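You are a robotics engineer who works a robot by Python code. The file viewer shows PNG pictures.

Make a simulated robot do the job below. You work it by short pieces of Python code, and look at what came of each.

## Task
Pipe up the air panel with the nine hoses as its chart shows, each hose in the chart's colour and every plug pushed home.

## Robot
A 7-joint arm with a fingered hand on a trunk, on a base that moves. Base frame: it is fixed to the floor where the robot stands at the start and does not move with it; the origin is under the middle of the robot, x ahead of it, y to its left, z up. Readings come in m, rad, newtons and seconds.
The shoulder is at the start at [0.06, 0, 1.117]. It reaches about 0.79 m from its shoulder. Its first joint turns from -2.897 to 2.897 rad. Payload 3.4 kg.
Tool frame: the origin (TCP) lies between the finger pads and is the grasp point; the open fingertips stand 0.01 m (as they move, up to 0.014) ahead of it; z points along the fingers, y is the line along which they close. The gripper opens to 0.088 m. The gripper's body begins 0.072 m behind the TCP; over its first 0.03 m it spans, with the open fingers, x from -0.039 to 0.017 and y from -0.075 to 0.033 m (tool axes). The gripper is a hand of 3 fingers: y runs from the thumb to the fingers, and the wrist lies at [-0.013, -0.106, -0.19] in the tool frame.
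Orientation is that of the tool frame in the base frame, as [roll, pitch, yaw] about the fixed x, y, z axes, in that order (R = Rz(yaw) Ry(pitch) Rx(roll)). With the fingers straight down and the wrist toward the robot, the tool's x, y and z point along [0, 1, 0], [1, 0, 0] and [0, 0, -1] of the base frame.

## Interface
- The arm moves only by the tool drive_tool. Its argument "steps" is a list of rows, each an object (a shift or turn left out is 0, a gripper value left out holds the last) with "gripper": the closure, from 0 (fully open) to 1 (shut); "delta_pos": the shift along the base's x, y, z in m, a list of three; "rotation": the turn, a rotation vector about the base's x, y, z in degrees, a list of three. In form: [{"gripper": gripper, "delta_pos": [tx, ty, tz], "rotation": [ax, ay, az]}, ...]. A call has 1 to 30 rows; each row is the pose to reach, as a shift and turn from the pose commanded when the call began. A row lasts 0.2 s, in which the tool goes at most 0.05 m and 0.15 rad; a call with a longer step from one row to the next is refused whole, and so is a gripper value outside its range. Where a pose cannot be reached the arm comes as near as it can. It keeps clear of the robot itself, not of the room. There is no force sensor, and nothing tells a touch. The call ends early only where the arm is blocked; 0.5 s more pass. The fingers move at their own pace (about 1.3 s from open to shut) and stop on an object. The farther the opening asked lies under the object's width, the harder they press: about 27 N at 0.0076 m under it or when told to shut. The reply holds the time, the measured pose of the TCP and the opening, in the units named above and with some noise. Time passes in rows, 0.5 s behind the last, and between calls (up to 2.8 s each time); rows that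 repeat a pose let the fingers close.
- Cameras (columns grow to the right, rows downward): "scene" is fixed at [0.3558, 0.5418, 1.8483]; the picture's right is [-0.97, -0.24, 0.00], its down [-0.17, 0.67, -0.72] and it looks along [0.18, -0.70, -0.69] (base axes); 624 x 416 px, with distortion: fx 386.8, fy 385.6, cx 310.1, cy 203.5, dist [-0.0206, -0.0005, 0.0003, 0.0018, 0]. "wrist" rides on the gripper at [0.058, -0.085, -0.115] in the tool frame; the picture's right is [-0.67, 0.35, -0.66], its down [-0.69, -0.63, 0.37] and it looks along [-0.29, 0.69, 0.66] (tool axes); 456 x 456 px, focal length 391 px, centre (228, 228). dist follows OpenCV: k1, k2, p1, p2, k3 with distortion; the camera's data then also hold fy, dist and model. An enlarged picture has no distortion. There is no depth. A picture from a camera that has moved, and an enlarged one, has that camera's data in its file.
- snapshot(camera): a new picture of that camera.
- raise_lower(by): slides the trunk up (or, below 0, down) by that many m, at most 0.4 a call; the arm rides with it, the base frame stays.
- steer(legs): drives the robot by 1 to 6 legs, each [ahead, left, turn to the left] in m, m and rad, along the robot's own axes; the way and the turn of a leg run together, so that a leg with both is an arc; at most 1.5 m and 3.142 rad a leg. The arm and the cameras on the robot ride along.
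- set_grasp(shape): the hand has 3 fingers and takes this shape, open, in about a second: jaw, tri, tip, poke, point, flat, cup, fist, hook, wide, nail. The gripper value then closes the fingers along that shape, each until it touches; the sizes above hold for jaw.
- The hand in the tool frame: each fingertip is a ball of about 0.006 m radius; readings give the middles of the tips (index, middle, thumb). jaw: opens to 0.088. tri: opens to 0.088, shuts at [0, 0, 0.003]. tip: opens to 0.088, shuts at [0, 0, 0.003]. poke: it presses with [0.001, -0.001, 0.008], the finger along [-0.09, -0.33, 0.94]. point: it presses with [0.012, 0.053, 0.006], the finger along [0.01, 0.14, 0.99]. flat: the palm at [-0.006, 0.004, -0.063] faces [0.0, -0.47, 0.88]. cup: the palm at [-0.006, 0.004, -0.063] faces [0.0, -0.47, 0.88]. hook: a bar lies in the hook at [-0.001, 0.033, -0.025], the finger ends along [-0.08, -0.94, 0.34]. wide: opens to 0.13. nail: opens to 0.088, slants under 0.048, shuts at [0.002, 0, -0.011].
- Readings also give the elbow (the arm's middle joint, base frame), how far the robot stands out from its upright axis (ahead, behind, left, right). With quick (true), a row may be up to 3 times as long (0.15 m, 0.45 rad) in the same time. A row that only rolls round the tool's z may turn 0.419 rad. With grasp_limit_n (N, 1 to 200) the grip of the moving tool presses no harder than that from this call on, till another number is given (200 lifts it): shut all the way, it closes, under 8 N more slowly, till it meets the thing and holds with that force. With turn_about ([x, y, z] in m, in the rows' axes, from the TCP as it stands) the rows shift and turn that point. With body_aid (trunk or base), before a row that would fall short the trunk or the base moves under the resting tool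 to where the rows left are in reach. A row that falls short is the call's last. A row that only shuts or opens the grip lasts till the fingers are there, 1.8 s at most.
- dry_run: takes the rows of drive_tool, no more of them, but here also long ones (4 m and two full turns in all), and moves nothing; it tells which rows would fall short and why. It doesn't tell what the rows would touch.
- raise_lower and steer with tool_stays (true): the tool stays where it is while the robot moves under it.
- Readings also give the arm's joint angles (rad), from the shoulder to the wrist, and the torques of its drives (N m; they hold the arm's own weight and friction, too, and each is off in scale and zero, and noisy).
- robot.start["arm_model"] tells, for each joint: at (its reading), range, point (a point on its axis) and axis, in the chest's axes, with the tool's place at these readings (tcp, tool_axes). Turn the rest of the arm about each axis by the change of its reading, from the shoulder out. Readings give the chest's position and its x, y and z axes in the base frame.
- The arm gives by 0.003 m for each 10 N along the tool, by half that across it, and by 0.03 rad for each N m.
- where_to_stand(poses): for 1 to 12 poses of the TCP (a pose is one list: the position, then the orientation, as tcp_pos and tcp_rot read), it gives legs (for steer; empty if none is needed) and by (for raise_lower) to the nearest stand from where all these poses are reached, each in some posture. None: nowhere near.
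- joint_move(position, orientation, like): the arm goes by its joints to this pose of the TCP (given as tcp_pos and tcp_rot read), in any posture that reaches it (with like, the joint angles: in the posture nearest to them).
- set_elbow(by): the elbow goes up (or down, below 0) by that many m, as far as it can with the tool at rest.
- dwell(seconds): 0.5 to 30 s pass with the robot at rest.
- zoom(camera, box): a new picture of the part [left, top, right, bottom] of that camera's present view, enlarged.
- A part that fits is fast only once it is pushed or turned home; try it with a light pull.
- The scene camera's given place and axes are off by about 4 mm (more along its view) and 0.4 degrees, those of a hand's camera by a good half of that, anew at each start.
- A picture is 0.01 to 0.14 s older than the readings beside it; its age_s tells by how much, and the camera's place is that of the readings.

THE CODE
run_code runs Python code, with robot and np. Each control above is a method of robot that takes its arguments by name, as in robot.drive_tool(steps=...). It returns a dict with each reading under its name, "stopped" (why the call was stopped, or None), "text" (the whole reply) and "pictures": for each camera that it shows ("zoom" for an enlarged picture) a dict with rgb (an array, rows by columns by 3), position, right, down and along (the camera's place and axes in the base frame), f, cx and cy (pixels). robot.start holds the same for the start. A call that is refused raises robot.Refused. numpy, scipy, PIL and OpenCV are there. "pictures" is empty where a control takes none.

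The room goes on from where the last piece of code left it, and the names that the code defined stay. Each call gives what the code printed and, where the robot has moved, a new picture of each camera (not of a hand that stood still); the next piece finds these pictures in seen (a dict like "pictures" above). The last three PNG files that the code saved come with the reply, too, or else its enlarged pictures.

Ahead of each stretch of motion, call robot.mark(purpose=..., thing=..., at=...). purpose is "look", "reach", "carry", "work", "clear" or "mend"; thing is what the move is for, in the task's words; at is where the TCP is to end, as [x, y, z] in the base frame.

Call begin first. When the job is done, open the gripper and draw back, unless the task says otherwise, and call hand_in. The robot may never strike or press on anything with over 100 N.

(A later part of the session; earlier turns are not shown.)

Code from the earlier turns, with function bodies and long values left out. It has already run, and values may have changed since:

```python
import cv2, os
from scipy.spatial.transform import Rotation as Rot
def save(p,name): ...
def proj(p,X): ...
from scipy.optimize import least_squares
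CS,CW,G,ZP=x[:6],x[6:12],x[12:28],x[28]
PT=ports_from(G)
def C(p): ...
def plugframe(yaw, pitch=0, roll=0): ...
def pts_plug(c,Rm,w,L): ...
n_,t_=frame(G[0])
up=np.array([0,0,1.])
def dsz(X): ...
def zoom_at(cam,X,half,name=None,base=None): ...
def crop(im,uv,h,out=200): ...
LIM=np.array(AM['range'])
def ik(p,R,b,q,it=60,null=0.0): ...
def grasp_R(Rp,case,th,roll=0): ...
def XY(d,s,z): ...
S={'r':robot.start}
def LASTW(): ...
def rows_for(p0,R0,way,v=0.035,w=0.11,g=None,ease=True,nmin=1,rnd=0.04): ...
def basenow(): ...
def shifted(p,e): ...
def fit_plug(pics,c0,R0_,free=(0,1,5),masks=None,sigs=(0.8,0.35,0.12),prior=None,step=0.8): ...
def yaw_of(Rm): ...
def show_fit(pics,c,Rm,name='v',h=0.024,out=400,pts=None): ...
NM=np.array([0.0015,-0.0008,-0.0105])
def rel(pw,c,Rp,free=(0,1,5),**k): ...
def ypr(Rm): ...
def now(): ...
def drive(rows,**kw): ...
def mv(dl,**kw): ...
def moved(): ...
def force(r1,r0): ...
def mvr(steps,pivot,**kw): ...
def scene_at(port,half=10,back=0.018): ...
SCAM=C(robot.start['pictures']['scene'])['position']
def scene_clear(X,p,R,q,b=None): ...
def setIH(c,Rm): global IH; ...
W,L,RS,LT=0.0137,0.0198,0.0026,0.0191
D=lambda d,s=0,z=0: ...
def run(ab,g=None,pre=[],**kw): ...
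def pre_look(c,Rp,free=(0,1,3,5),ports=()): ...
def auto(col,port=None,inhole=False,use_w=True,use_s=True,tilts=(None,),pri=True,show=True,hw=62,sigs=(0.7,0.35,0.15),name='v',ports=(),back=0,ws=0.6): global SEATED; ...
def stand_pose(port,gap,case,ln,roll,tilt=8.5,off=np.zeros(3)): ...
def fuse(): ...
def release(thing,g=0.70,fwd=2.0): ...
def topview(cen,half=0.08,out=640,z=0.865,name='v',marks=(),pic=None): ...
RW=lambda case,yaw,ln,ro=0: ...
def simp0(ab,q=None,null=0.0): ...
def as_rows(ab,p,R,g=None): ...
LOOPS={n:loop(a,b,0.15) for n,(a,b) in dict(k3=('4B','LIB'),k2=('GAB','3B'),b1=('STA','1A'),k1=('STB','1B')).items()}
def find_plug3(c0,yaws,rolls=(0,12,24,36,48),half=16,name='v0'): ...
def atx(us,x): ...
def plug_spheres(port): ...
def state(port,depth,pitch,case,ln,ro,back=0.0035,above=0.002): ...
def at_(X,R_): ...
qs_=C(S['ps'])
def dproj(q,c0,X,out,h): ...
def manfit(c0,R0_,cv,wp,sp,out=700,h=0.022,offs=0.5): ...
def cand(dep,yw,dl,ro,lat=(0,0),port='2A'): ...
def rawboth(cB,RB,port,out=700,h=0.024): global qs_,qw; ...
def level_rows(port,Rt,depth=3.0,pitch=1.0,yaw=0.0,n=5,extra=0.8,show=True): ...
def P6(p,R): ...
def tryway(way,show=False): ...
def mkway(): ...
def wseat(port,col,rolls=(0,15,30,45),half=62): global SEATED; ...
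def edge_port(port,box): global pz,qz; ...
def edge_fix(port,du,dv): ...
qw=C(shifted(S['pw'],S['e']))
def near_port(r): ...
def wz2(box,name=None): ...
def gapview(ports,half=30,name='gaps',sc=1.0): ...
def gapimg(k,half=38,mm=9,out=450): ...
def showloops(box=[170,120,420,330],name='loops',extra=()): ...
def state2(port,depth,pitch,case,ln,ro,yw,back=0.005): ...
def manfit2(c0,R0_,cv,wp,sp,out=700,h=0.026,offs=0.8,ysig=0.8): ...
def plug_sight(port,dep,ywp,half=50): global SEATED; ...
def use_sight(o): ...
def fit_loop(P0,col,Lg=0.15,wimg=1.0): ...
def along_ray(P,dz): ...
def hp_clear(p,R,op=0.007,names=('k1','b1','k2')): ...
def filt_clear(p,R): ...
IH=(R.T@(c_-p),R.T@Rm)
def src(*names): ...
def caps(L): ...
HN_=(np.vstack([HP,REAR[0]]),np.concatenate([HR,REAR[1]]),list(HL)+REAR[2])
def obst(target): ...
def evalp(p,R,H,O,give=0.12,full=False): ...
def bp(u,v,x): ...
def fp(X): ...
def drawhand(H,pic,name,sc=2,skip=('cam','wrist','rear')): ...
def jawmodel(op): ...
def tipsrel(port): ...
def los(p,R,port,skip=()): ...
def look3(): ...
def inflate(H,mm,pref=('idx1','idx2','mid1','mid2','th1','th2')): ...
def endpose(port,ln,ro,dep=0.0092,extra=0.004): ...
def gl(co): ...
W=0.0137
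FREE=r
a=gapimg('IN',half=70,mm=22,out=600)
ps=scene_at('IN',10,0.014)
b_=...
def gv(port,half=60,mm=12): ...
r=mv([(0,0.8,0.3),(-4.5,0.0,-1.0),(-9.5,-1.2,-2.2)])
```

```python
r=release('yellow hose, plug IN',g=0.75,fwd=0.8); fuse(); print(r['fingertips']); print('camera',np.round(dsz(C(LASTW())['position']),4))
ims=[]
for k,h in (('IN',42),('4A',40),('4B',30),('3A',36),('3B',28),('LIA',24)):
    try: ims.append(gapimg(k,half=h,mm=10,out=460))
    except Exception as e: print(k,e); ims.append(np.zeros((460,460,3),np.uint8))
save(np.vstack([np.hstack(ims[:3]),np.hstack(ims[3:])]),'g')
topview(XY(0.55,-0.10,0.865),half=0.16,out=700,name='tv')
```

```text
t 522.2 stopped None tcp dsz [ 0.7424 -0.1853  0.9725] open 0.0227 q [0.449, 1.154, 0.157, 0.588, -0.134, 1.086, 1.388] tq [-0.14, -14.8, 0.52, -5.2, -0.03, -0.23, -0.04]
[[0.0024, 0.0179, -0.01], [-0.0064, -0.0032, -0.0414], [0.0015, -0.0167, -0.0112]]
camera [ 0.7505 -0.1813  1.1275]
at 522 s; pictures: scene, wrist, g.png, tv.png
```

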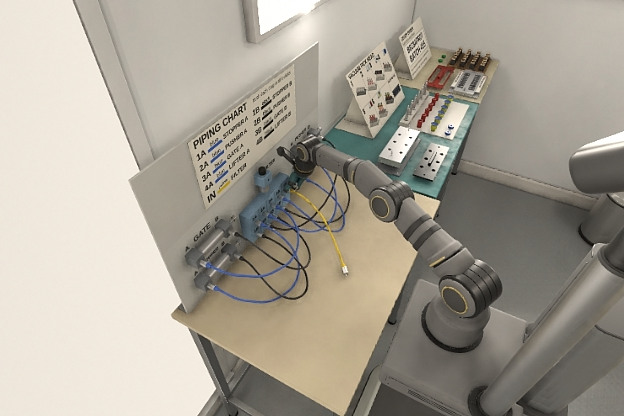

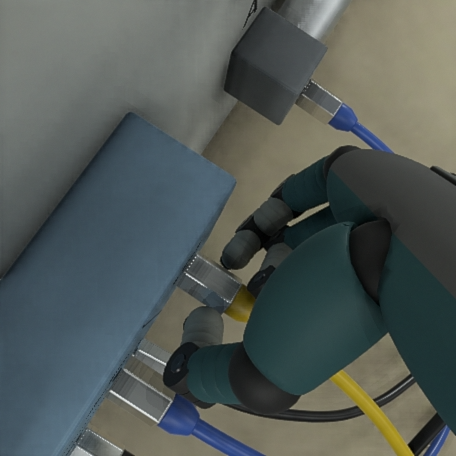

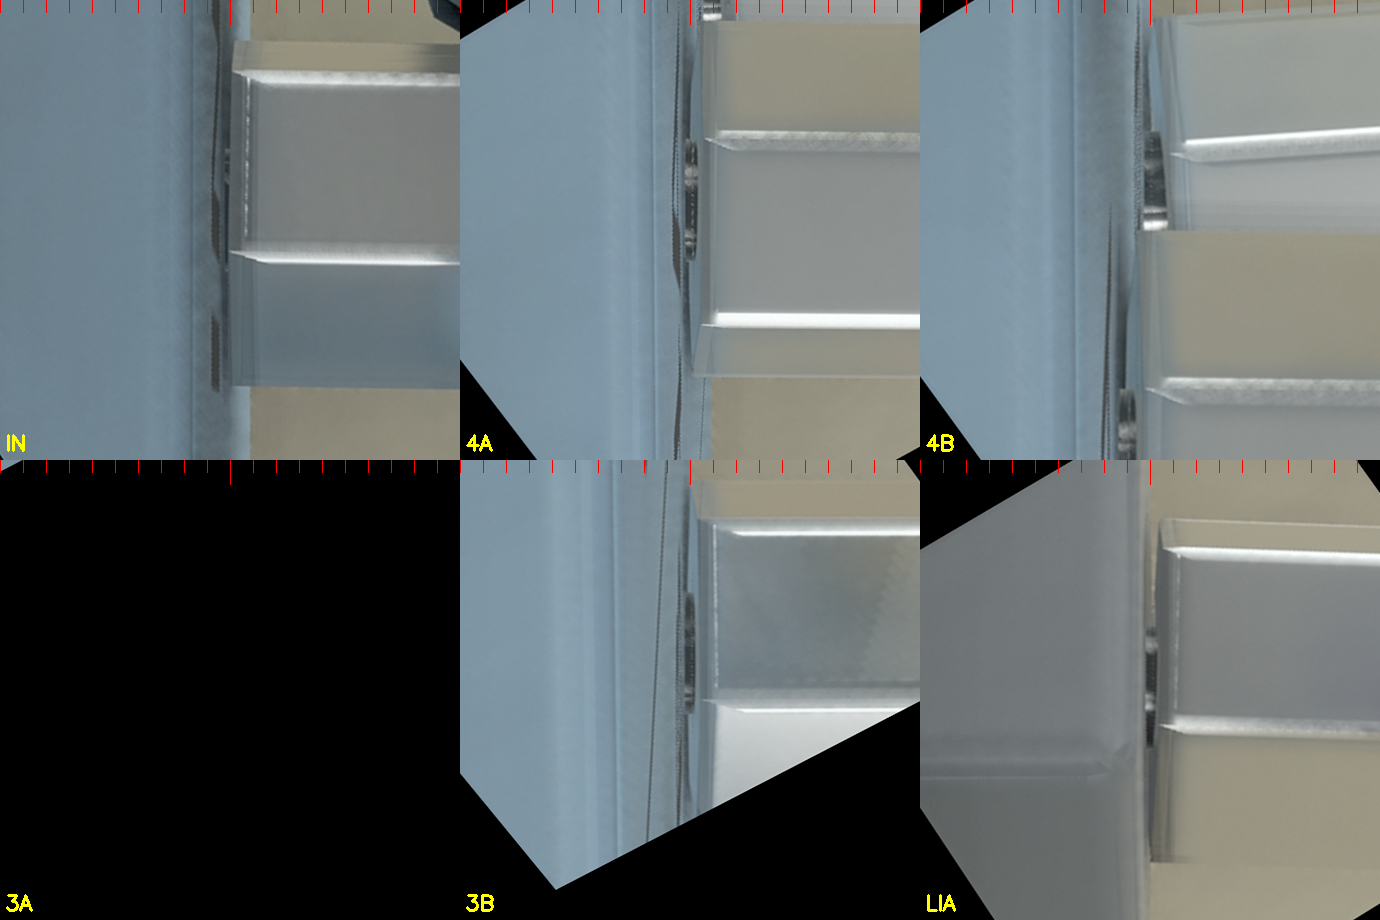

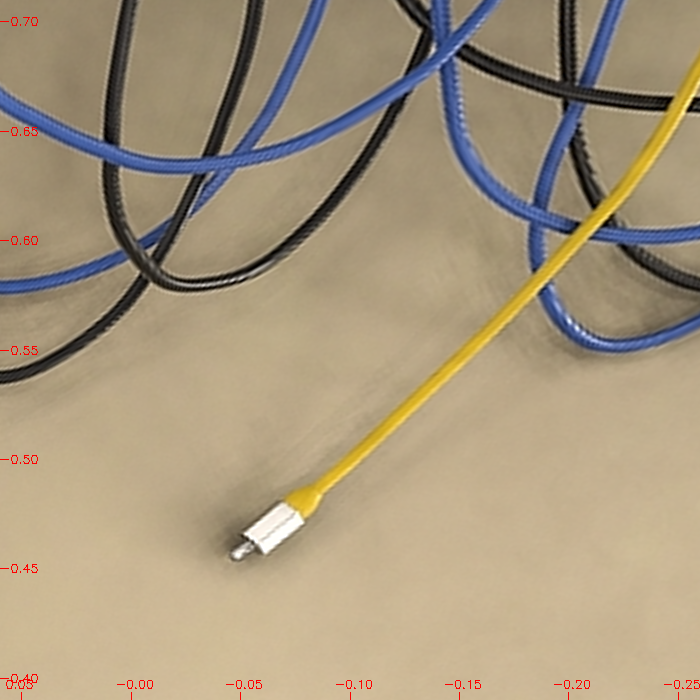

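```python
save(np.hstack([gapimg('4B',half=22,mm=8,out=720),gapimg('4A',half=30,mm=8,out=720)]),'g')
cL,RpL=find_plug3(XY(0.4675,-0.059,ZP),(125,133),half=16)
```

```text
[(np.float64(0.42), [128.0, -5.0, 42.0]), (np.float64(0.42), [128.0, -4.0, 42.0]), (np.float64(0.42), [128.0, -4.0, 42.0]), (np.float64(0.42), [128.0, -3.0, 42.0]), (np.float64(0.42), [127.0, -3.0, 42.0]), (np.float64(0.42), [128.0, -3.0, 42.0])]
[ 0.4662 -0.0606  0.8694] [127.9  -0.   42. ]
at 522 s; pictures: g.png, v0.png
```

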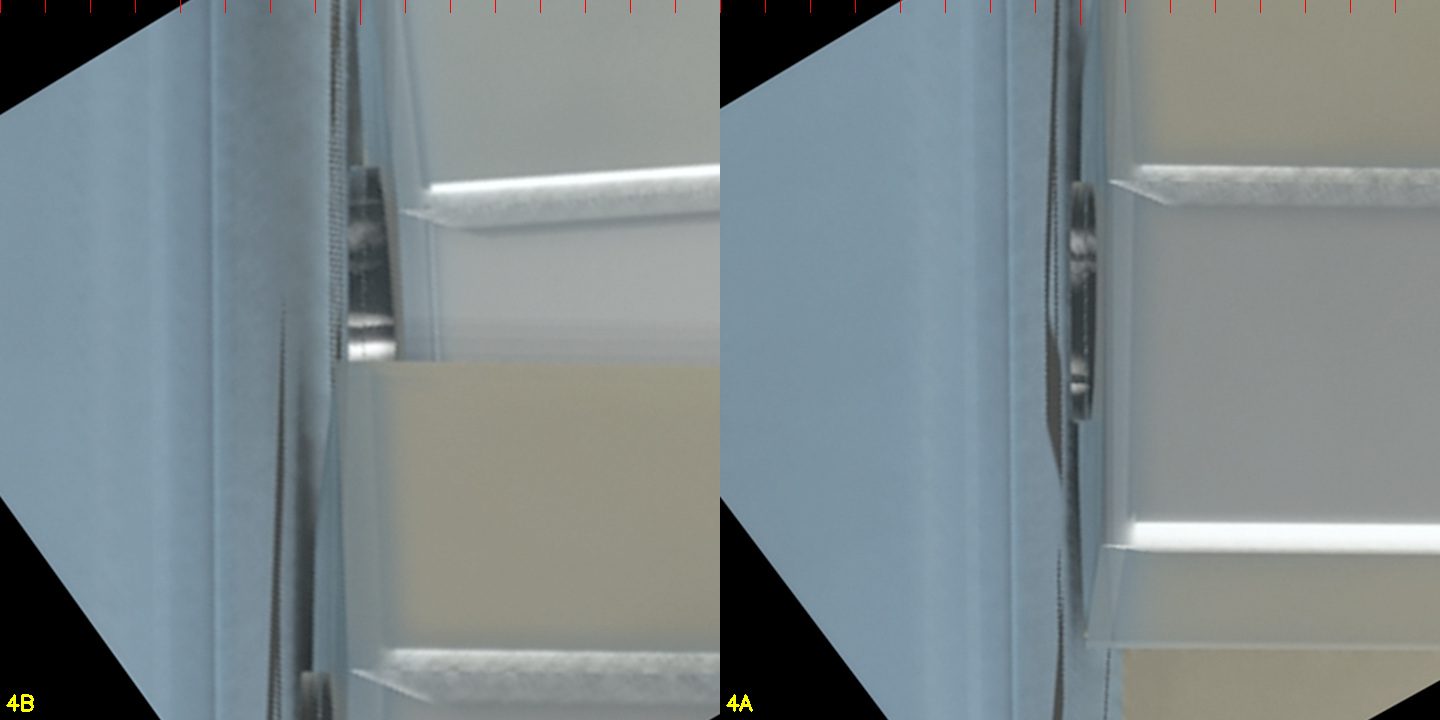

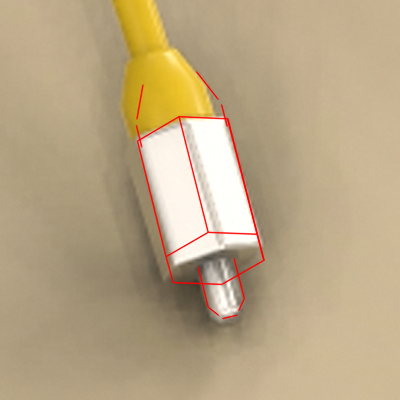

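```python
ps=zoom_at('scene',cL,14); q=C(ps); res=[]
for yw in (126,132):
  for pi_ in (-3,-10):
    for ro in (0,10,20,30,40,50):
      for dx in (-0.001,0.001):
        Rp=plugframe(G[0]+np.radians(yw),np.radians(pi_),np.radians(ro)); c0=cL+plugframe(G[0]+np.radians(yw))[:,1]*dx+up*0.001
        res.append(fit_plug([q],c0,Rp,free=(0,1,3,4,5),sigs=(0.6,0.3,0.15)))
res.sort(key=lambda o:-o[2]); print([(round(o[2],2),np.round(ypr(o[1])).tolist(),dsz(o[0]).tolist()) for o in res[:8]])
c_,Rm,sc=res[0]; show_fit([q],c_,Rm,h=0.026,out=700,name='v0')
save(crop(np.asarray(ps['rgb']).astype(np.uint8),proj(q,c_),0.026*q['f']/np.linalg.norm(c_-q['position']),700),'raw')
```

```text
[(np.float64(0.49), [138.0, -33.0, 27.0], [0.46788995776900516, -0.061040476176955336, 0.8704274325324072]), (np.float64(0.49), [138.0, -33.0, 27.0], [0.4678965290588232, -0.061052972010145395, 0.8704274325324072]), (np.float64(0.49), [138.0, -33.0, 28.0], [0.46789222998709074, -0.0610469394131537, 0.8704274325324072]), (np.float64(0.49), [138.0, -33.0, 27.0], [0.46789442595078695, -0.06104044168828699, 0.8704274325324072]), (np.float64(0.49), [138.0, -33.0, 27.0], [0.46789000602120295, -0.061047173758119695, 0.8704274325324072]), (np.float64(0.49), [138.0, -33.0, 27.0], [0.4679047223418013, -0.06105711585410455, 0.8704274325324072]), (np.float64(0.49), [138.0, -33.0, 28.0], [0.46789323500777064, -0.06104932634346678, 0.8704274325324072]), (np.float64(0.49), [138.0, -33.0, 27.0], [0.4678869856182673, -0.061027808639572564, 0.8704274325324072])]
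at 522 s; pictures: v0.png, raw.png
```

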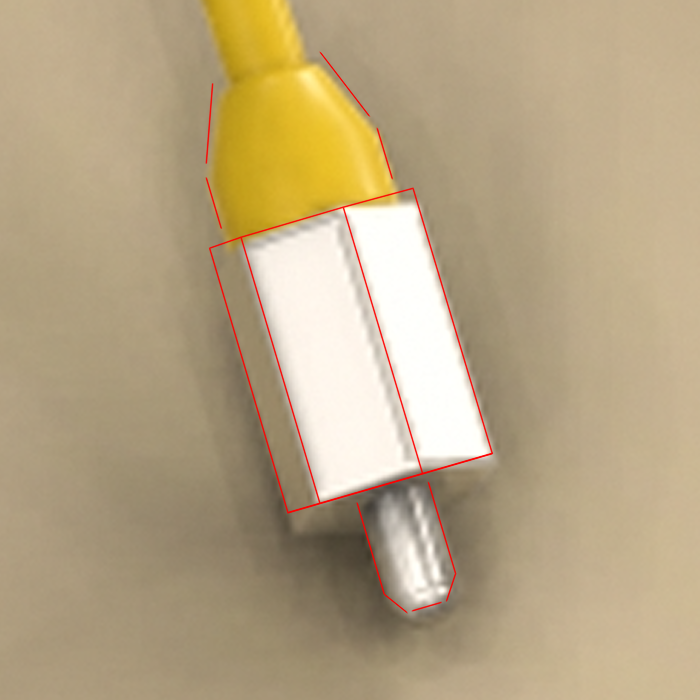

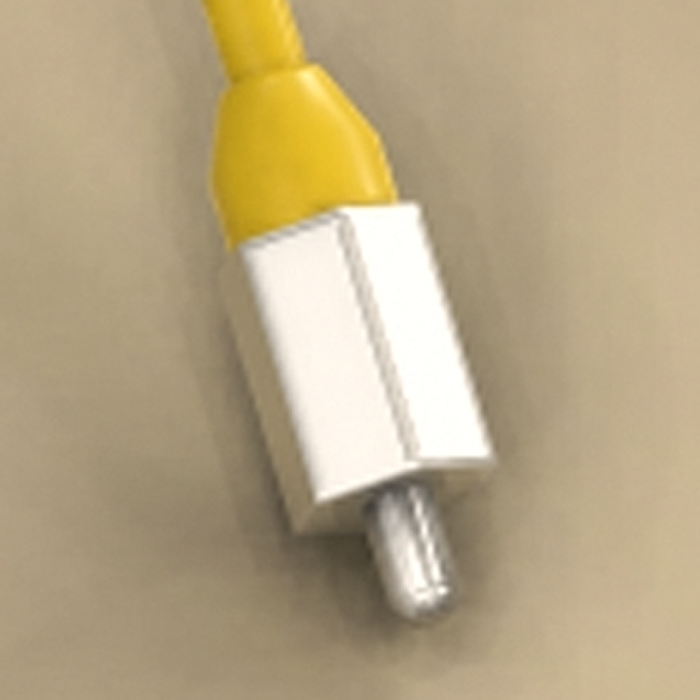

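```python
cv_=c_.copy(); Fp=[(297,535),(315,502),(412,461),(497,462)]; Bp=[(222,268),(244,245),(345,206),(417,202)]
F_,B_=pts_plug(c_,Rm,W,L); idx=[int(np.argmin([np.linalg.norm(dproj(q,cv_,F_[k],700,0.026)-np.array(f)) for k in range(6)])) for f in Fp]; print(idx,[np.round(dproj(q,cv_,F_[k],700,0.026)) for k in range(6)])
def fitman(idx):
    def un_(x): return cv_+x[:3]/1000,plugframe(G[0]+np.radians(x[3]),np.radians(x[4]),np.radians(x[5]))
    def f(x):
        c,Rm=un_(x); F_,B_=pts_plug(c,Rm,W-0.0003,L-0.0003); o=[]
        for k,a,b in zip(idx,Fp,Bp): o+=[(dproj(q,cv_,F_[k],700,0.026)-a)/4,(dproj(q,cv_,B_[k],700,0.026)-b)/4]
        o.append((dproj(q,cv_,c+Rm[:,0]*(LT-0.0005),700,0.026)-[425,607])/6); o.append([(np.vstack([F_,B_])[:,2].min()-0.8618)*1000/0.3])
        return np.concatenate(o)
    s=least_squares(f,[0,0,0,130,-12,27]); return s,un_(s.x)
for idx in ([3,2,1,0],[2,1,0,5],[4,3,2,1]):
    s,(c1,R1)=fitman(idx); print(idx,round(s.cost,1),dsz(c1),ypr(R1))
```

```text
[3, 2, 1, 0] [array([492., 453.]), array([422., 473.]), array([319., 503.]), array([287., 512.]), array([357., 492.]), array([459., 463.])]
[3, 2, 1, 0] 5.9 [ 0.4663 -0.0586  0.8725] [133.6 -21.2  28.5]
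[2, 1, 0, 5] 5.9 [ 0.4663 -0.0586  0.8725] [133.6 -21.2  88.5]
[4, 3, 2, 1] 5.9 [ 0.4663 -0.0586  0.8725] [133.6 -21.2 -31.5]
at 522 s; pictures: none, as the robot has not moved
```

```python
s,(cL,RpL)=fitman([3,2,1,0]); RpL0=plugframe(G[0]+np.radians(133.6),np.radians(-21),0)
# the yellow hose as it now lies
A=dsz(PT['IN'])+[-0.0325,0,-0.002]; B=dsz(cL-RpL0[:,0]*0.022)
from scipy.interpolate import CubicHermiteSpline
sp_=CubicHermiteSpline([0,1],[A,B],[np.array([-1,0.05,-0.05])*0.27,dsz(RpL0[:,0])*0.30]); LOOPS['y']=np.vstack([dsz(PT['IN'])+np.outer(np.arange(0,0.032,0.005),[-1,0,-0.05]),sp_(np.linspace(0,1,70)),[dsz(cL-RpL0[:,0]*x) for x in (0.015,0.008,0,-0.01)]])
showloops(box=[230,150,400,300])
def obst(target):
    P_=[];R_=[];N_=[];W_=[]
    for k in PT:
        if k in(target,'FIL'): continue
        a,b=plug_spheres(k); P_+=list(a); R_+=list(b); N_+=[k]*len(b); W_+=[0]*len(b)
    for k,P in LOOPS.items():
        sl=np.concatenate([[0],np.cumsum(np.linalg.norm(np.diff(P,axis=0),axis=1))]); ss=np.arange(0.033,sl[-1]-0.033,0.003)
        Q=np.stack([np.interp(ss,sl,P[:,j]) for j in range(3)],1); P_+=list(Q); R_+=[0.003]*len(Q); N_+=[k]*len(Q); W_+=list(np.minimum(ss,sl[-1]-ss)-0.033)
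    return np.array(P_),np.array(R_),N_,np.array(W_)
OA=obst('FIL'); p,R=now(); dirn=XY(0,-np.sin(np.radians(32)),np.cos(np.radians(32)))
for tl in (12,16,20):
    Rg=grasp_R(RpL0,'A',tl,0); pg=cL+RpL0[:,0]*-0.003-Rg@NM+up*0.010; thv=tl-21
    way=[(p+dirn*0.022-n_*0.005,R),(XY(0.70,-0.205,1.04),RW('A',4,22,28)),(XY(0.60,-0.16,1.05),RW('A',48,14,15)),(XY(0.51,-0.09,1.0),RW('A',100,thv+4,4)),(pg+up*0.045,Rg),(pg,Rg)]
    ab=tryway(way); print(tl,evalp(pg-up*0.01,Rg,HN_,OA,full=True),round(min(evalp(a,B,HN_,OA,give=0) for a,B in ab[2:-2]),3))
print(LIM)
b=basenow(); q0=np.array(S['r']['joint angles'])
for ro in (10,20,28,34):
    for ln in (18,22):
        p_,R_=state('FIL',-0.004,12,'A',ln,ro); q_,e,_=ik(p_,R_,b,q0,null=0.0); p2,R2_=endpose('FIL',ln,ro); q2_,e2,_=ik(p2,R2_,b,q_,null=0.0)
        print(ro,ln,'scene',round(scene_clear(PT['FIL']-n_*0.003,p_,R_,q_),3),'q4 end',round(q2_[3],2),evalp(p2,R2_,HN_,OA,full=True)[1])
```

```text
22 end [ 1.5   0.73  0.96  2.34  0.44  0.14 -1.98] maxerr 0.0002 min q2 0.11 min|q6| 0.14 max dq [0.12 0.18 0.11 0.22 0.17 0.08 0.31]
12 (np.float64(5.9), {'table': (5.9, 'idx0'), 'y': (9.0, 'mid1', 1.0)}) 0.038
22 end [ 1.48  0.73  0.94  2.29  0.31  0.22 -1.81] maxerr 0.0001 min q2 0.16 min|q6| 0.22 max dq [0.12 0.18 0.11 0.22 0.13 0.08 0.26]
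16 (np.float64(6.0), {'table': (6.0, 'idx0'), 'y': (7.6, 'mid1', 1.0)}) 0.038
22 end [ 1.45  0.75  0.92  2.24  0.23  0.3  -1.7 ] maxerr 0.0001 min q2 0.22 min|q6| 0.3 max dq [0.11 0.18 0.1  0.22 0.1  0.07 0.23]
20 (np.float64(6.1), {'table': (6.1, 'idx0'), 'y': (6.3, 'mid1', 1.0)}) 0.037
[[-2.8623  2.8623]
 [-1.4661  2.0595]
 [-2.5656  2.5656]
 [ 0.0349  2.5656]
 [-2.8623  2.8623]
 [-2.0071  2.0071]
 [-3.002   3.002 ]]
10 18 scene -0.001 q4 end 0.76 {'filter': (3.7, 'idx0'), 'panel': (8.5, 'cam0')}
10 22 scene 0.001 q4 end 0.9 {'filter': (3.7, 'idx0')}
20 18 scene -0.001 q4 end 0.65 {'filter': (3.7, 'idx0'), 'panel': (8.5, 'cam0')}
20 22 scene 0.0 q4 end 0.83 {'filter': (3.7, 'idx0')}
28 18 scene -0.002 q4 end 0.53 {'filter': (3.7, 'idx0'), 'panel': (8.5, 'cam0')}
28 22 scene -0.001 q4 end 0.75 {'filter': (3.7, 'idx0')}
34 18 scene -0.002 q4 end 0.39 {'filter': (3.7, 'idx0'), 'panel': (8.5, 'cam0')}
34 22 scene -0.002 q4 end 0.69 {'filter': (3.7, 'idx0')}
at 522 s; pictures: loops.png
```

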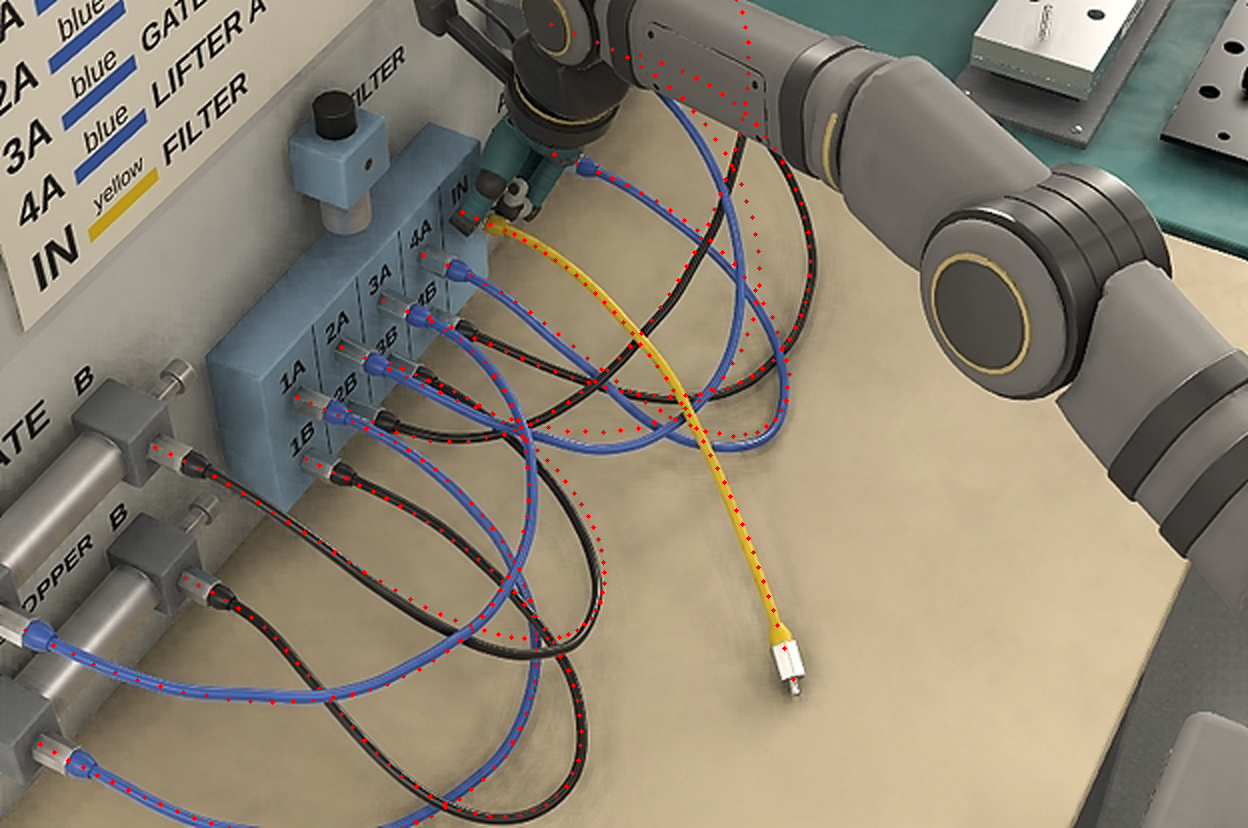

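```python
tl=22; Rg=grasp_R(RpL0,'A',tl,0); pg=cL+RpL0[:,0]*-0.003-Rg@NM+up*0.011; p,R=now()
way=[(p+dirn*0.022-n_*0.005,R),(XY(0.70,-0.205,1.04),RW('A',4,22,28)),(XY(0.60,-0.16,1.05),RW('A',48,15,15)),(XY(0.51,-0.09,1.0),RW('A',100,6,4)),(pg+up*0.045,Rg),(pg,Rg)]
ab=tryway(way,show=True); print([round(evalp(a,B,HN_,OA,give=0)*1000) for a,B in ab])
robot.mark(purpose='reach',thing='yellow hose, free plug',at=[float(a) for a in pg])
rows=as_rows(ab,p,R)
for i,x in enumerate(rows): x['gripper']=0.75 if i<3 else 0.71
d=robot.dry_run(steps=rows)['text']; print(d[:200])
if d.startswith('every'):
    r=drive(rows); fuse(); print(np.round(dsz(now()[0]-pg)*1000,1)); c2,R2=pre_look(cL,RpL); print(dsz(c2),ypr(R2))
```

```text
22 end [ 1.45  0.76  0.92  2.22  0.18  0.34 -1.64] maxerr 0.0001 min q2 0.25 min|q6| 0.34 max dq [0.11 0.17 0.1  0.22 0.09 0.07 0.22]
[[ 0.46  1.13  0.16  0.59 -0.13  1.11  1.37]
 [ 0.57  0.71  0.2   1.15 -0.16  0.91  1.16]
 [ 0.71  0.5   0.33  1.47 -0.14  0.77  0.74]
 [ 0.91  0.35  0.5   1.73 -0.03  0.64  0.24]
 [ 1.19  0.28  0.75  1.97  0.22  0.52 -0.39]
 [ 1.5   0.26  1.04  2.15  0.45  0.5  -1.04]
 [ 1.57  0.52  1.08  2.23  0.33  0.45 -1.47]
 [ 1.45  0.76  0.92  2.22  0.18  0.34 -1.64]]
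[7, 28, 37, 46, 56, 66, 74, 80, 85, 83, 83, 82, 76, 74, 76, 81, 80, 72, 60, 48, 23, 15]
every row is in reach
fingertips at the last pose, as now bent (base frame): [[0.454, -0.167, 0.885], [0.44, -0.186, 0.916], [0.424, -0.185, 0.886]]
t 527.6 stopped None tcp dsz [ 0.4703 -0.0615  0.8756] open 0.0251 q [1.48, 0.796, 0.958, 2.21, 0.056, 0.346, -1.513] tq [-0.44, -7.91, 3.7, -2.35, 0.24, 0.12, 0.03]
[ 1.2 -0.9  1.4]
plug [ 0.4664 -0.059   0.8725] [2.087 0.363 0.563] 0.42 tips mm [[-9.3, -11.0, 20.0], [-8.1, 21.5, -0.4]]
[ 0.4664 -0.059   0.8725] [134.2 -20.8  32.2]
at 528 s; pictures: scene, wrist, v.png
```

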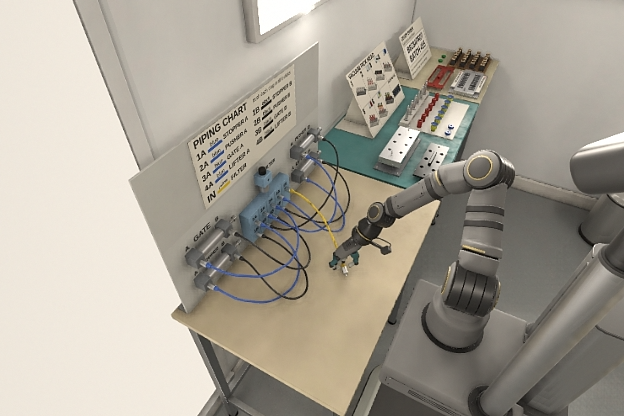

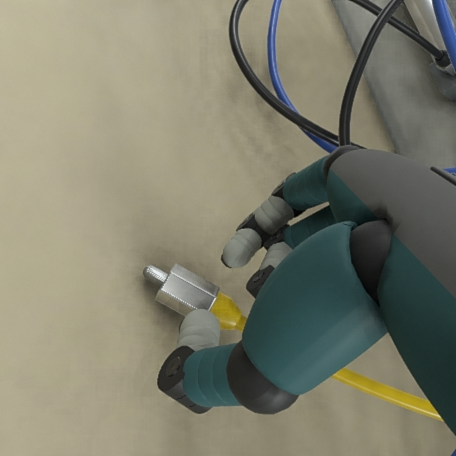

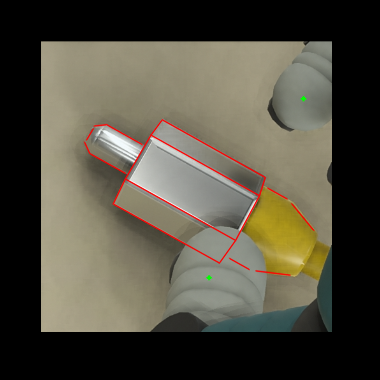

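```python
RpL0=plugframe(yaw_of(R2),np.radians(-21),0); Rg=grasp_R(RpL0,'A',tl,0); pg=c2-Rg@np.array([0.0065,-0.0015,-0.0096]); p,R=now(); print(np.round(dsz(pg-p)*1000,1))
ab=[((pg*0.8+p*0.2)*[1,1,0]+up*(pg[2]+0.004),Rg),(pg,Rg)]
r=run(ab,g=0.71); moved(); fuse(); p,R=now()
pw=shifted(zoom_at('wrist',c2,62),S['e']); c3,R3_=rel(pw,c2,R2,free=(0,1,3,5)); print('in hand',np.round(R.T@(c3-p)*1000,1)); show_fit([C(pw)],c3,R3_,h=0.032,out=380,pts=p+np.array(S['r']['fingertips'])[[0,2]]@R.T)
ps=zoom_at('scene',c2,16); show_fit([C(ps)],cL,RpL,h=0.04,out=500,name='vs',pts=p+np.array(S['r']['fingertips'])[[0,2]]@R.T)
```

```text
[  1.1  -0.6 -12.7]
t 528.4 stopped None tcp dsz [ 0.4721 -0.0625  0.8613] open 0.0251 q [1.445, 0.836, 0.92, 2.192, 0.033, 0.318, -1.525] tq [-0.39, -7.51, 3.15, -2.32, 0.06, -0.01, -0.06]
  err mm [ 1.1  1.  -0.1] [ 0.2 -0.  -1.5] deg [-0.3 -0.1 -0.2]
moved fk [  2.3  -1.6 -13.1] tcp [  1.8  -1.  -14.3]
plug [ 0.4655 -0.0588  0.8725] [2.089 0.362 0.559] 0.45 tips mm [[-6.1, -19.7, 9.6], [-5.2, 13.0, -10.6]]
in hand [  7.3  -2.9 -10.4]
at 528 s; pictures: scene, wrist, v.png, vs.png
```

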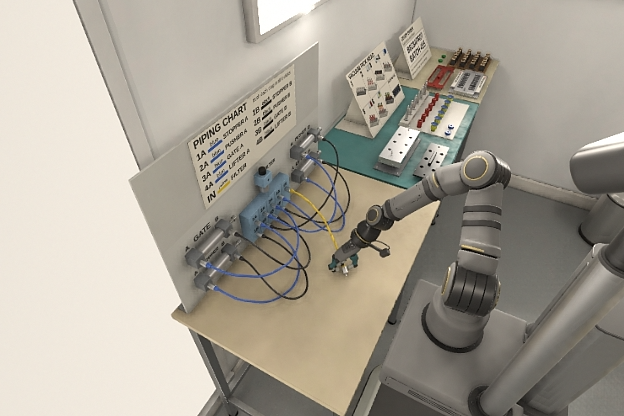

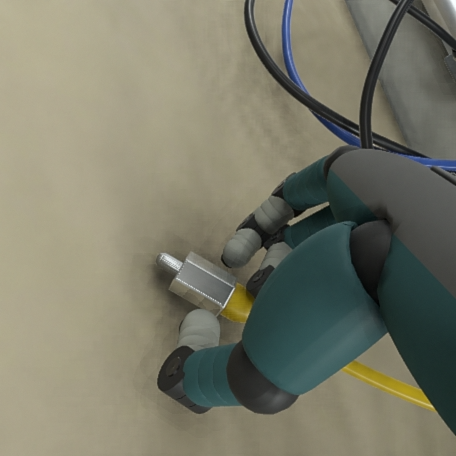

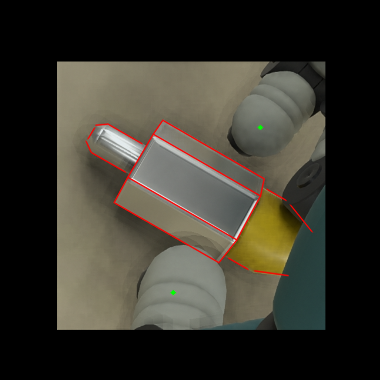

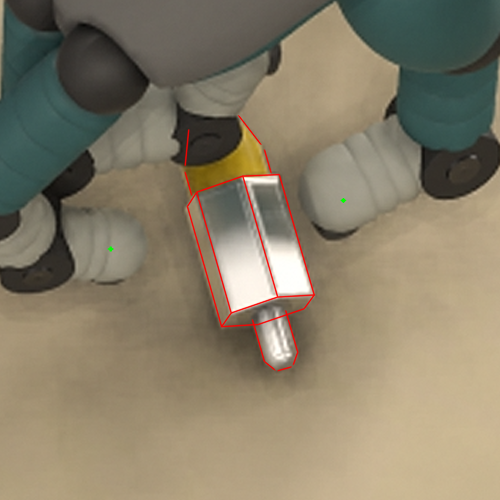

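```python
r=drive([{'gripper':1.0}],grasp_limit_n=5); fuse(); print(r['fingertips']); p,R=now()
pw=shifted(zoom_at('wrist',c3,62),S['e']); cc,RR=rel(pw,c3,R3_,free=(0,1,3,5)); setIH(cc,RR); show_fit([C(pw)],cc,RR,h=0.032,out=380,pts=p+np.array(S['r']['fingertips'])[[0,2]]@R.T)
IHk=IH; IH=(np.array([0.0068,-0.0015,-0.0106]),IH[1])
pS,RSt=stand_pose('FIL',0.009,'A',20,24,tilt=9); RSt=Rot.from_rotvec(up*np.radians(2)).as_matrix()@RSt; print(np.round(dsz(pS),4))
p1=p+up*0.005
way=[(p+up*0.045+D(2,4,0),R),at_((0.485,-0.035,1.0),RW('A',112,6,3)),at_((0.565,-0.035,1.075),RW('A',70,12,10)),at_((0.65,-0.072,1.095),RW('A',28,17,19)),(pS-n_*0.022+t_*0.004+up*0.003,RSt),(pS,RSt)]
rows,ab=rows_for(p1,R,way,v=0.036,w=0.135); print(len(ab))
O_=obst('FIL'); keep=np.array(O_[2])!='y'; O_=(O_[0][keep],O_[1][keep],list(np.array(O_[2])[keep]),O_[3][keep])
for a,B in ab: print(np.round(dsz(a),3),round(evalp(a,B,HN_,O_,give=0)*1000),'chord',round(np.linalg.norm(dsz(a+B@(IH[0]-IH[1][:,0]*0.022))-(dsz(PT['IN'])-[0.0325,0,0])),3))
simp0(ab)
```

```text
t 530.0 stopped None tcp dsz [ 0.4721 -0.0625  0.8613] open 0.0088 q [1.445, 0.836, 0.92, 2.192, 0.033, 0.318, -1.525] tq [-0.14, -7.76, 3.59, -2.21, 0.13, 0.03, 0.02]
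[[0.0029, 0.0091, -0.0098], [-0.0077, -0.0024, -0.045], [0.0024, -0.0138, -0.0124]]
plug [ 0.4651 -0.0586  0.8725] [2.147 0.324 0.644] 0.39 tips mm [[-5.1, -10.9, 5.1], [-5.1, 9.1, -6.4]]
plug [ 0.4651 -0.0586  0.8725] ypr [137.7 -18.6  36.9] | in hand [  7.8  -3.  -10.4] tilt 19.4 skew -3.4
[ 0.7235 -0.0973  1.0719]
22
[ 0.473 -0.061  0.881] 24 chord 0.28
[ 0.475 -0.057  0.909] 52 chord 0.272
[ 0.479 -0.052  0.936] 56 chord 0.267
[ 0.484 -0.046  0.962] 69 chord 0.265
[ 0.489 -0.04   0.987] 83 chord 0.264
[ 0.501 -0.04   1.001] 84 chord 0.257
[ 0.513 -0.04   1.014] 86 chord 0.249
[ 0.526 -0.039  1.027] 88 chord 0.243
[ 0.539 -0.039  1.039] 92 chord 0.237
[ 0.552 -0.039  1.052] 98 chord 0.233
[ 0.565 -0.04   1.063] 105 chord 0.229
[ 0.578 -0.045  1.067] 105 chord 0.219
[ 0.592 -0.05   1.07 ] 104 chord 0.21
[ 0.606 -0.056  1.074] 104 chord 0.201
[ 0.62  -0.061  1.077] 100 chord 0.193
[ 0.634 -0.067  1.08 ] 91 chord 0.185
[ 0.648 -0.072  1.083] 82 chord 0.177
[ 0.663 -0.078  1.081] 73 chord 0.167
[ 0.678 -0.084  1.078] 65 chord 0.157
[ 0.693 -0.09   1.076] 55 chord 0.148
[ 0.71  -0.095  1.074] 39 chord 0.139
[ 0.723 -0.097  1.072] 25 chord 0.134
sim end [ 0.43  0.78  0.46  0.97 -0.57  1.15  1.73] err 0.0 elbow [ 0.335 -0.047  1.28 ] min|J6| 0.36 margin [1.14 1.28 1.22 0.3  2.3  0.85 1.26]
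at 530 s; pictures: scene, wrist, v.png
```

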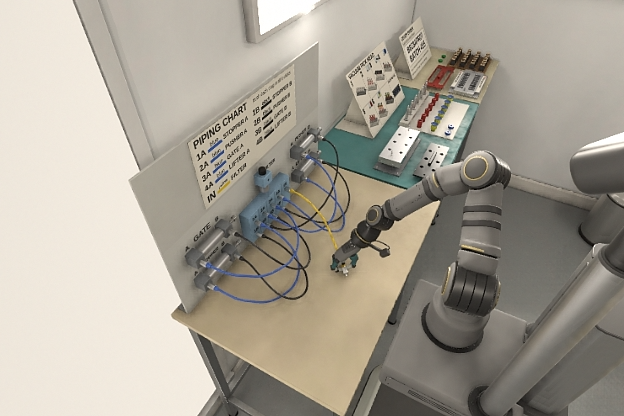

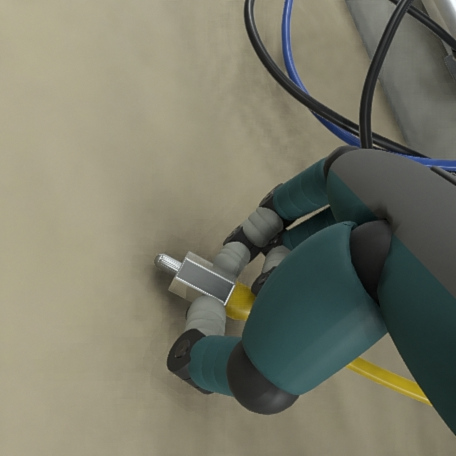

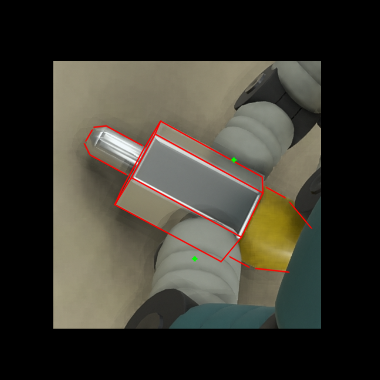

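```python
robot.mark(purpose='carry',thing='yellow hose, plug for FILTER',at=[float(a) for a in pS])
r=run(ab,g=1.0,pre=[{'delta_pos':[0,0,0.002],'gripper':1.0},{'delta_pos':[0,0,0.005],'gripper':1.0}],grasp_limit_n=27); FREE=r; print(r['fingertips']); fuse()
u=proj(C(LASTW()),PT['FIL']); edge_port('FIL',[int(u[0]-50),int(u[1]-35),int(u[0]+70),int(u[1]+85)])
```

```text
t 535.5 stopped None tcp dsz [ 0.7247 -0.0957  1.0725] open 0.0064 q [0.401, 0.78, 0.403, 0.969, -0.527, 1.14, 1.721] tq [0.25, -13.48, 1.17, -4.95, -0.22, -0.28, 0.01]
  err mm [0.8 2.7 0.2] [1.2 1.6 0.6] deg [-0.3 -0.3  0.1]
[[0.0025, 0.0081, -0.0112], [-0.0069, -0.0029, -0.0493], [0.0015, -0.0128, -0.0119]]
at 536 s; pictures: scene, wrist, z.png
```

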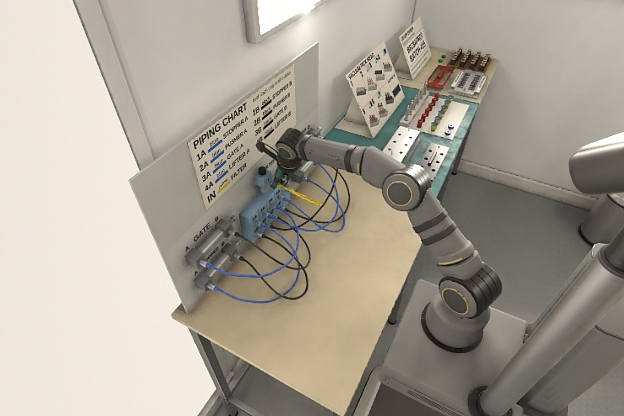

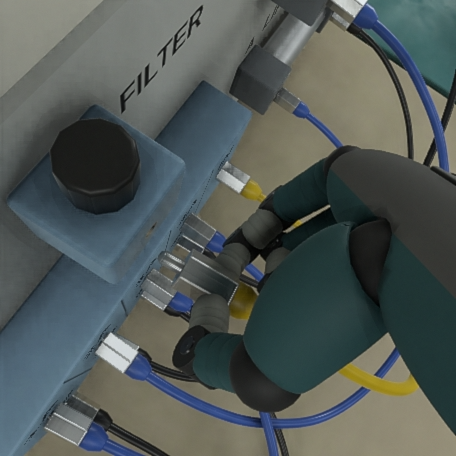

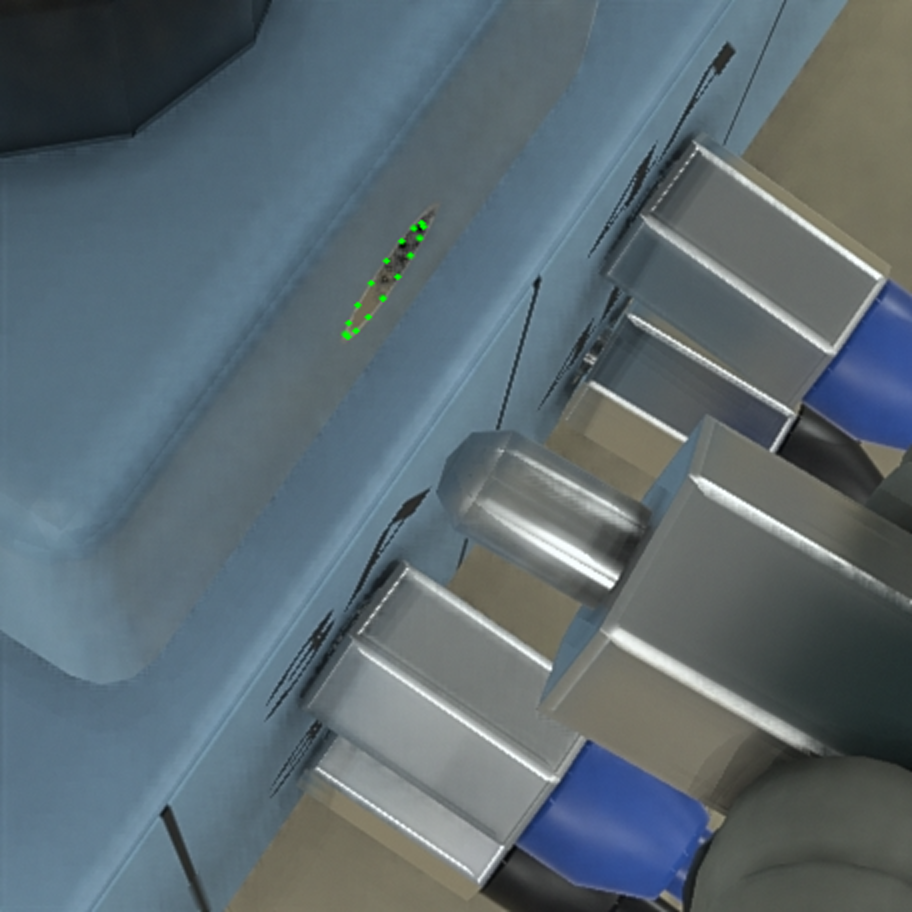

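```python
edge_fix('FIL',4,-7); IH=IHk
o=auto('y','FIL',tilts=(6,12,18),show=False); p,R=now(); cB=p+R@IH[0]; RB=R@IH[1]; rawboth(cB,RB,'FIL',out=700,h=0.026)
F_,B_=pts_plug(cB,RB,W,L)
for k in range(6): print(k,'F',np.round(dproj(qw,cB,F_[k],700,0.026)),'B',np.round(dproj(qw,cB,B_[k],700,0.026)),'| sF',np.round(dproj(qs_,cB,F_[k],700,0.026)),'sB',np.round(dproj(qs_,cB,B_[k],700,0.026)))
```

```text
stand shift [ 0.2 -0.2  0.1] [-0.1  0.2  0.1 -0.4  0.2  0.1 -0.   0.   0.   1.  -0.3]
0.61 [ 4.1  4.8 52.8]; 0.61 [ 4.1  5.  52.8]; 0.6 [ 9.3 -1.  71.8]; plug [ 0.7276 -0.0982  1.0843] ypr [ 4.1  5.  52.8] | in hand [  7.2  -1.7 -10.6] tilt 16.5 skew -3.7
score 0.61 tip - port [-7.4  5.5 -1.1] scene off [ 0.1 -0.   0.1] lean 19.4
0 F [216. 329.] B [460. 469.] | sF [201. 281.] sB [439. 372.]
1 F [273. 230.] B [513. 370.] | sF [252. 208.] sB [490. 298.]
2 F [288. 189.] B [514. 323.] | sF [283. 232.] sB [519. 322.]
3 F [249. 241.] B [468. 368.] | sF [263. 328.] sB [498. 418.]
4 F [197. 331.] B [419. 459.] | sF [212. 401.] sB [448. 492.]
5 F [178. 379.] B [413. 512.] | sF [181. 378.] sB [418. 469.]
at 536 s; pictures: v.png, raw.png
```

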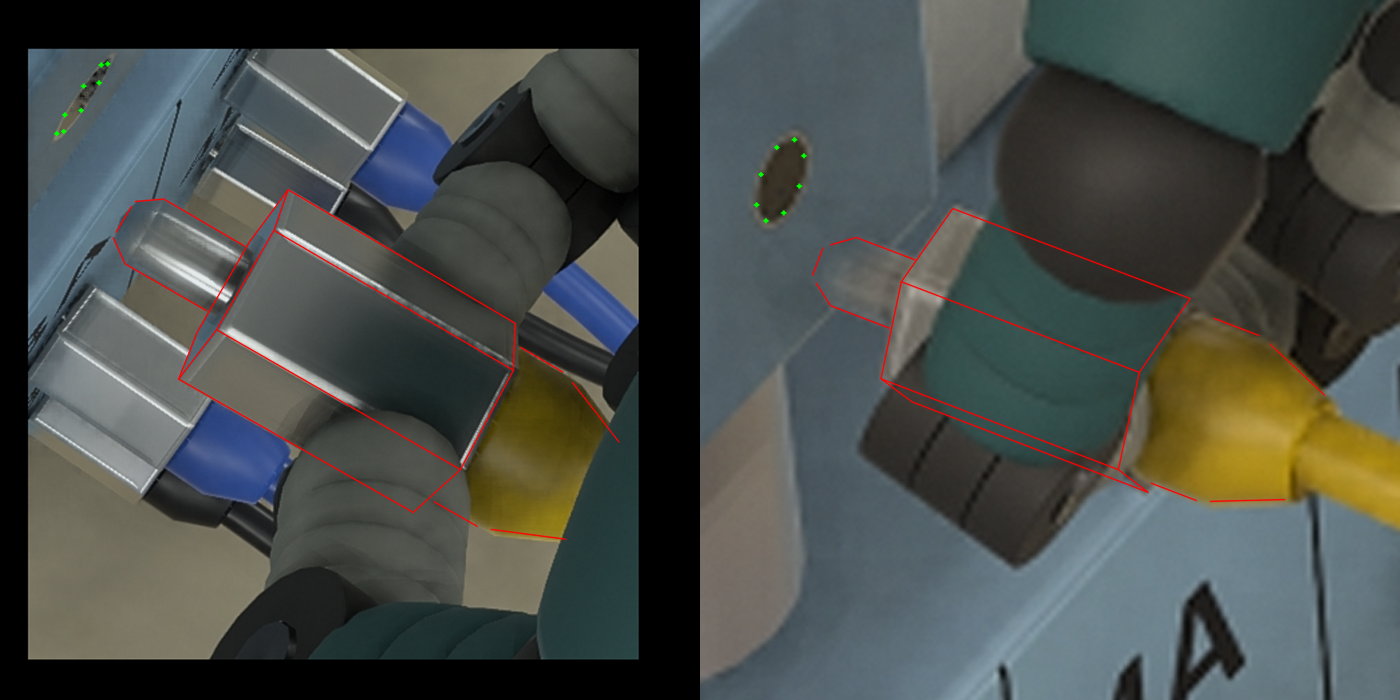

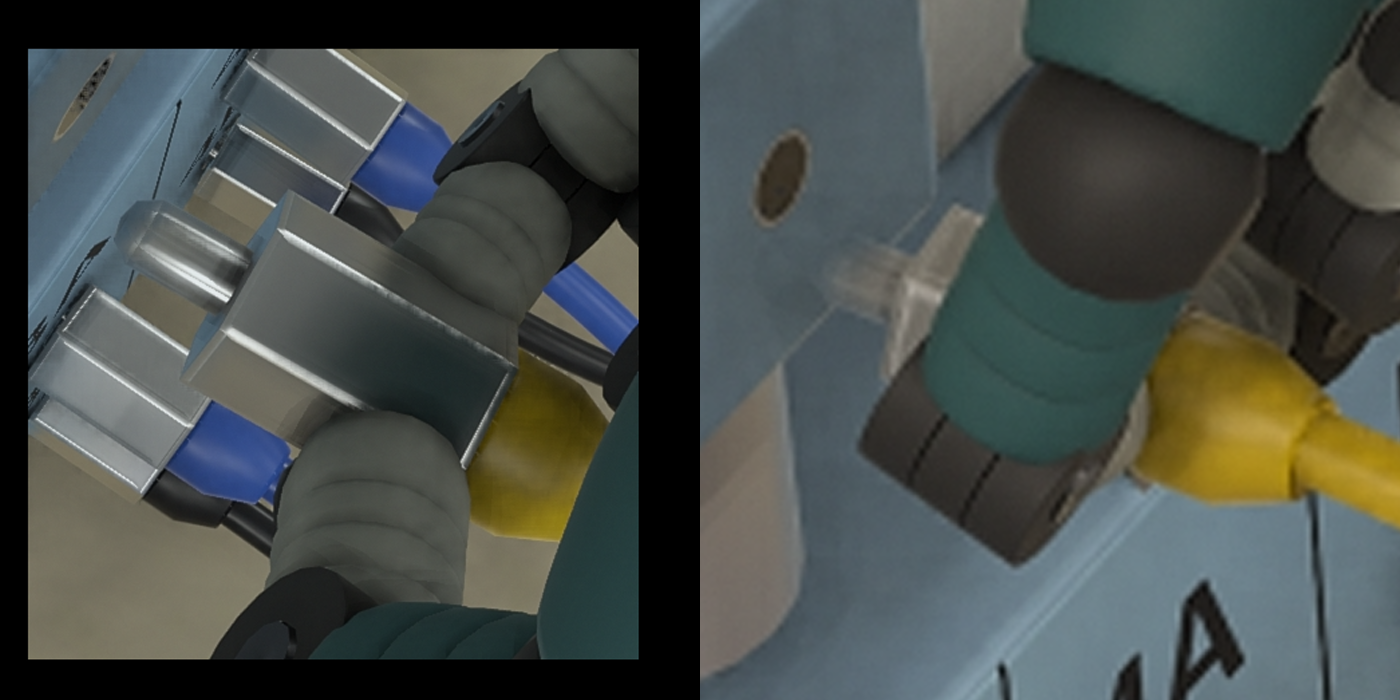

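```python
p,R=now(); TIPV=IH[0]+IH[1][:,0]*LT; rv=up*-3.0
robot.mark(purpose='work',thing='yellow hose, plug for FILTER',at=[float(a) for a in p+np.array(D(19,-5,3))])
r=mvr([(2,-3,0.6,rv*0.5),(4.3,-5.3,1.0,rv),(5.3,-5.6,1.0,rv)],TIPV); moved(); fuse(); FREE=r
u=proj(C(LASTW()),PT['FIL']); edge_port('FIL',[int(u[0]-35),int(u[1]-35),int(u[0]+45),int(u[1]+45)])
ps=scene_at('FIL',10,0.012); save(cv2.resize(np.asarray(ps['rgb']).astype(np.uint8),None,fx=1.5,fy=1.5,interpolation=cv2.INTER_CUBIC),'zs')
```

```text
t 537.2 stopped None tcp dsz [ 0.7269 -0.0998  1.0719] open 0.0063 q [0.384, 0.803, 0.386, 0.922, -0.531, 1.164, 1.756] tq [0.46, -13.72, 1.01, -5.06, -0.21, -0.29, 0.02]
moved fk [ 4.1 -4.7  1.6] tcp [ 2.2 -4.2 -0.6]
at 537 s; pictures: scene, wrist, z.png, zs.png
```

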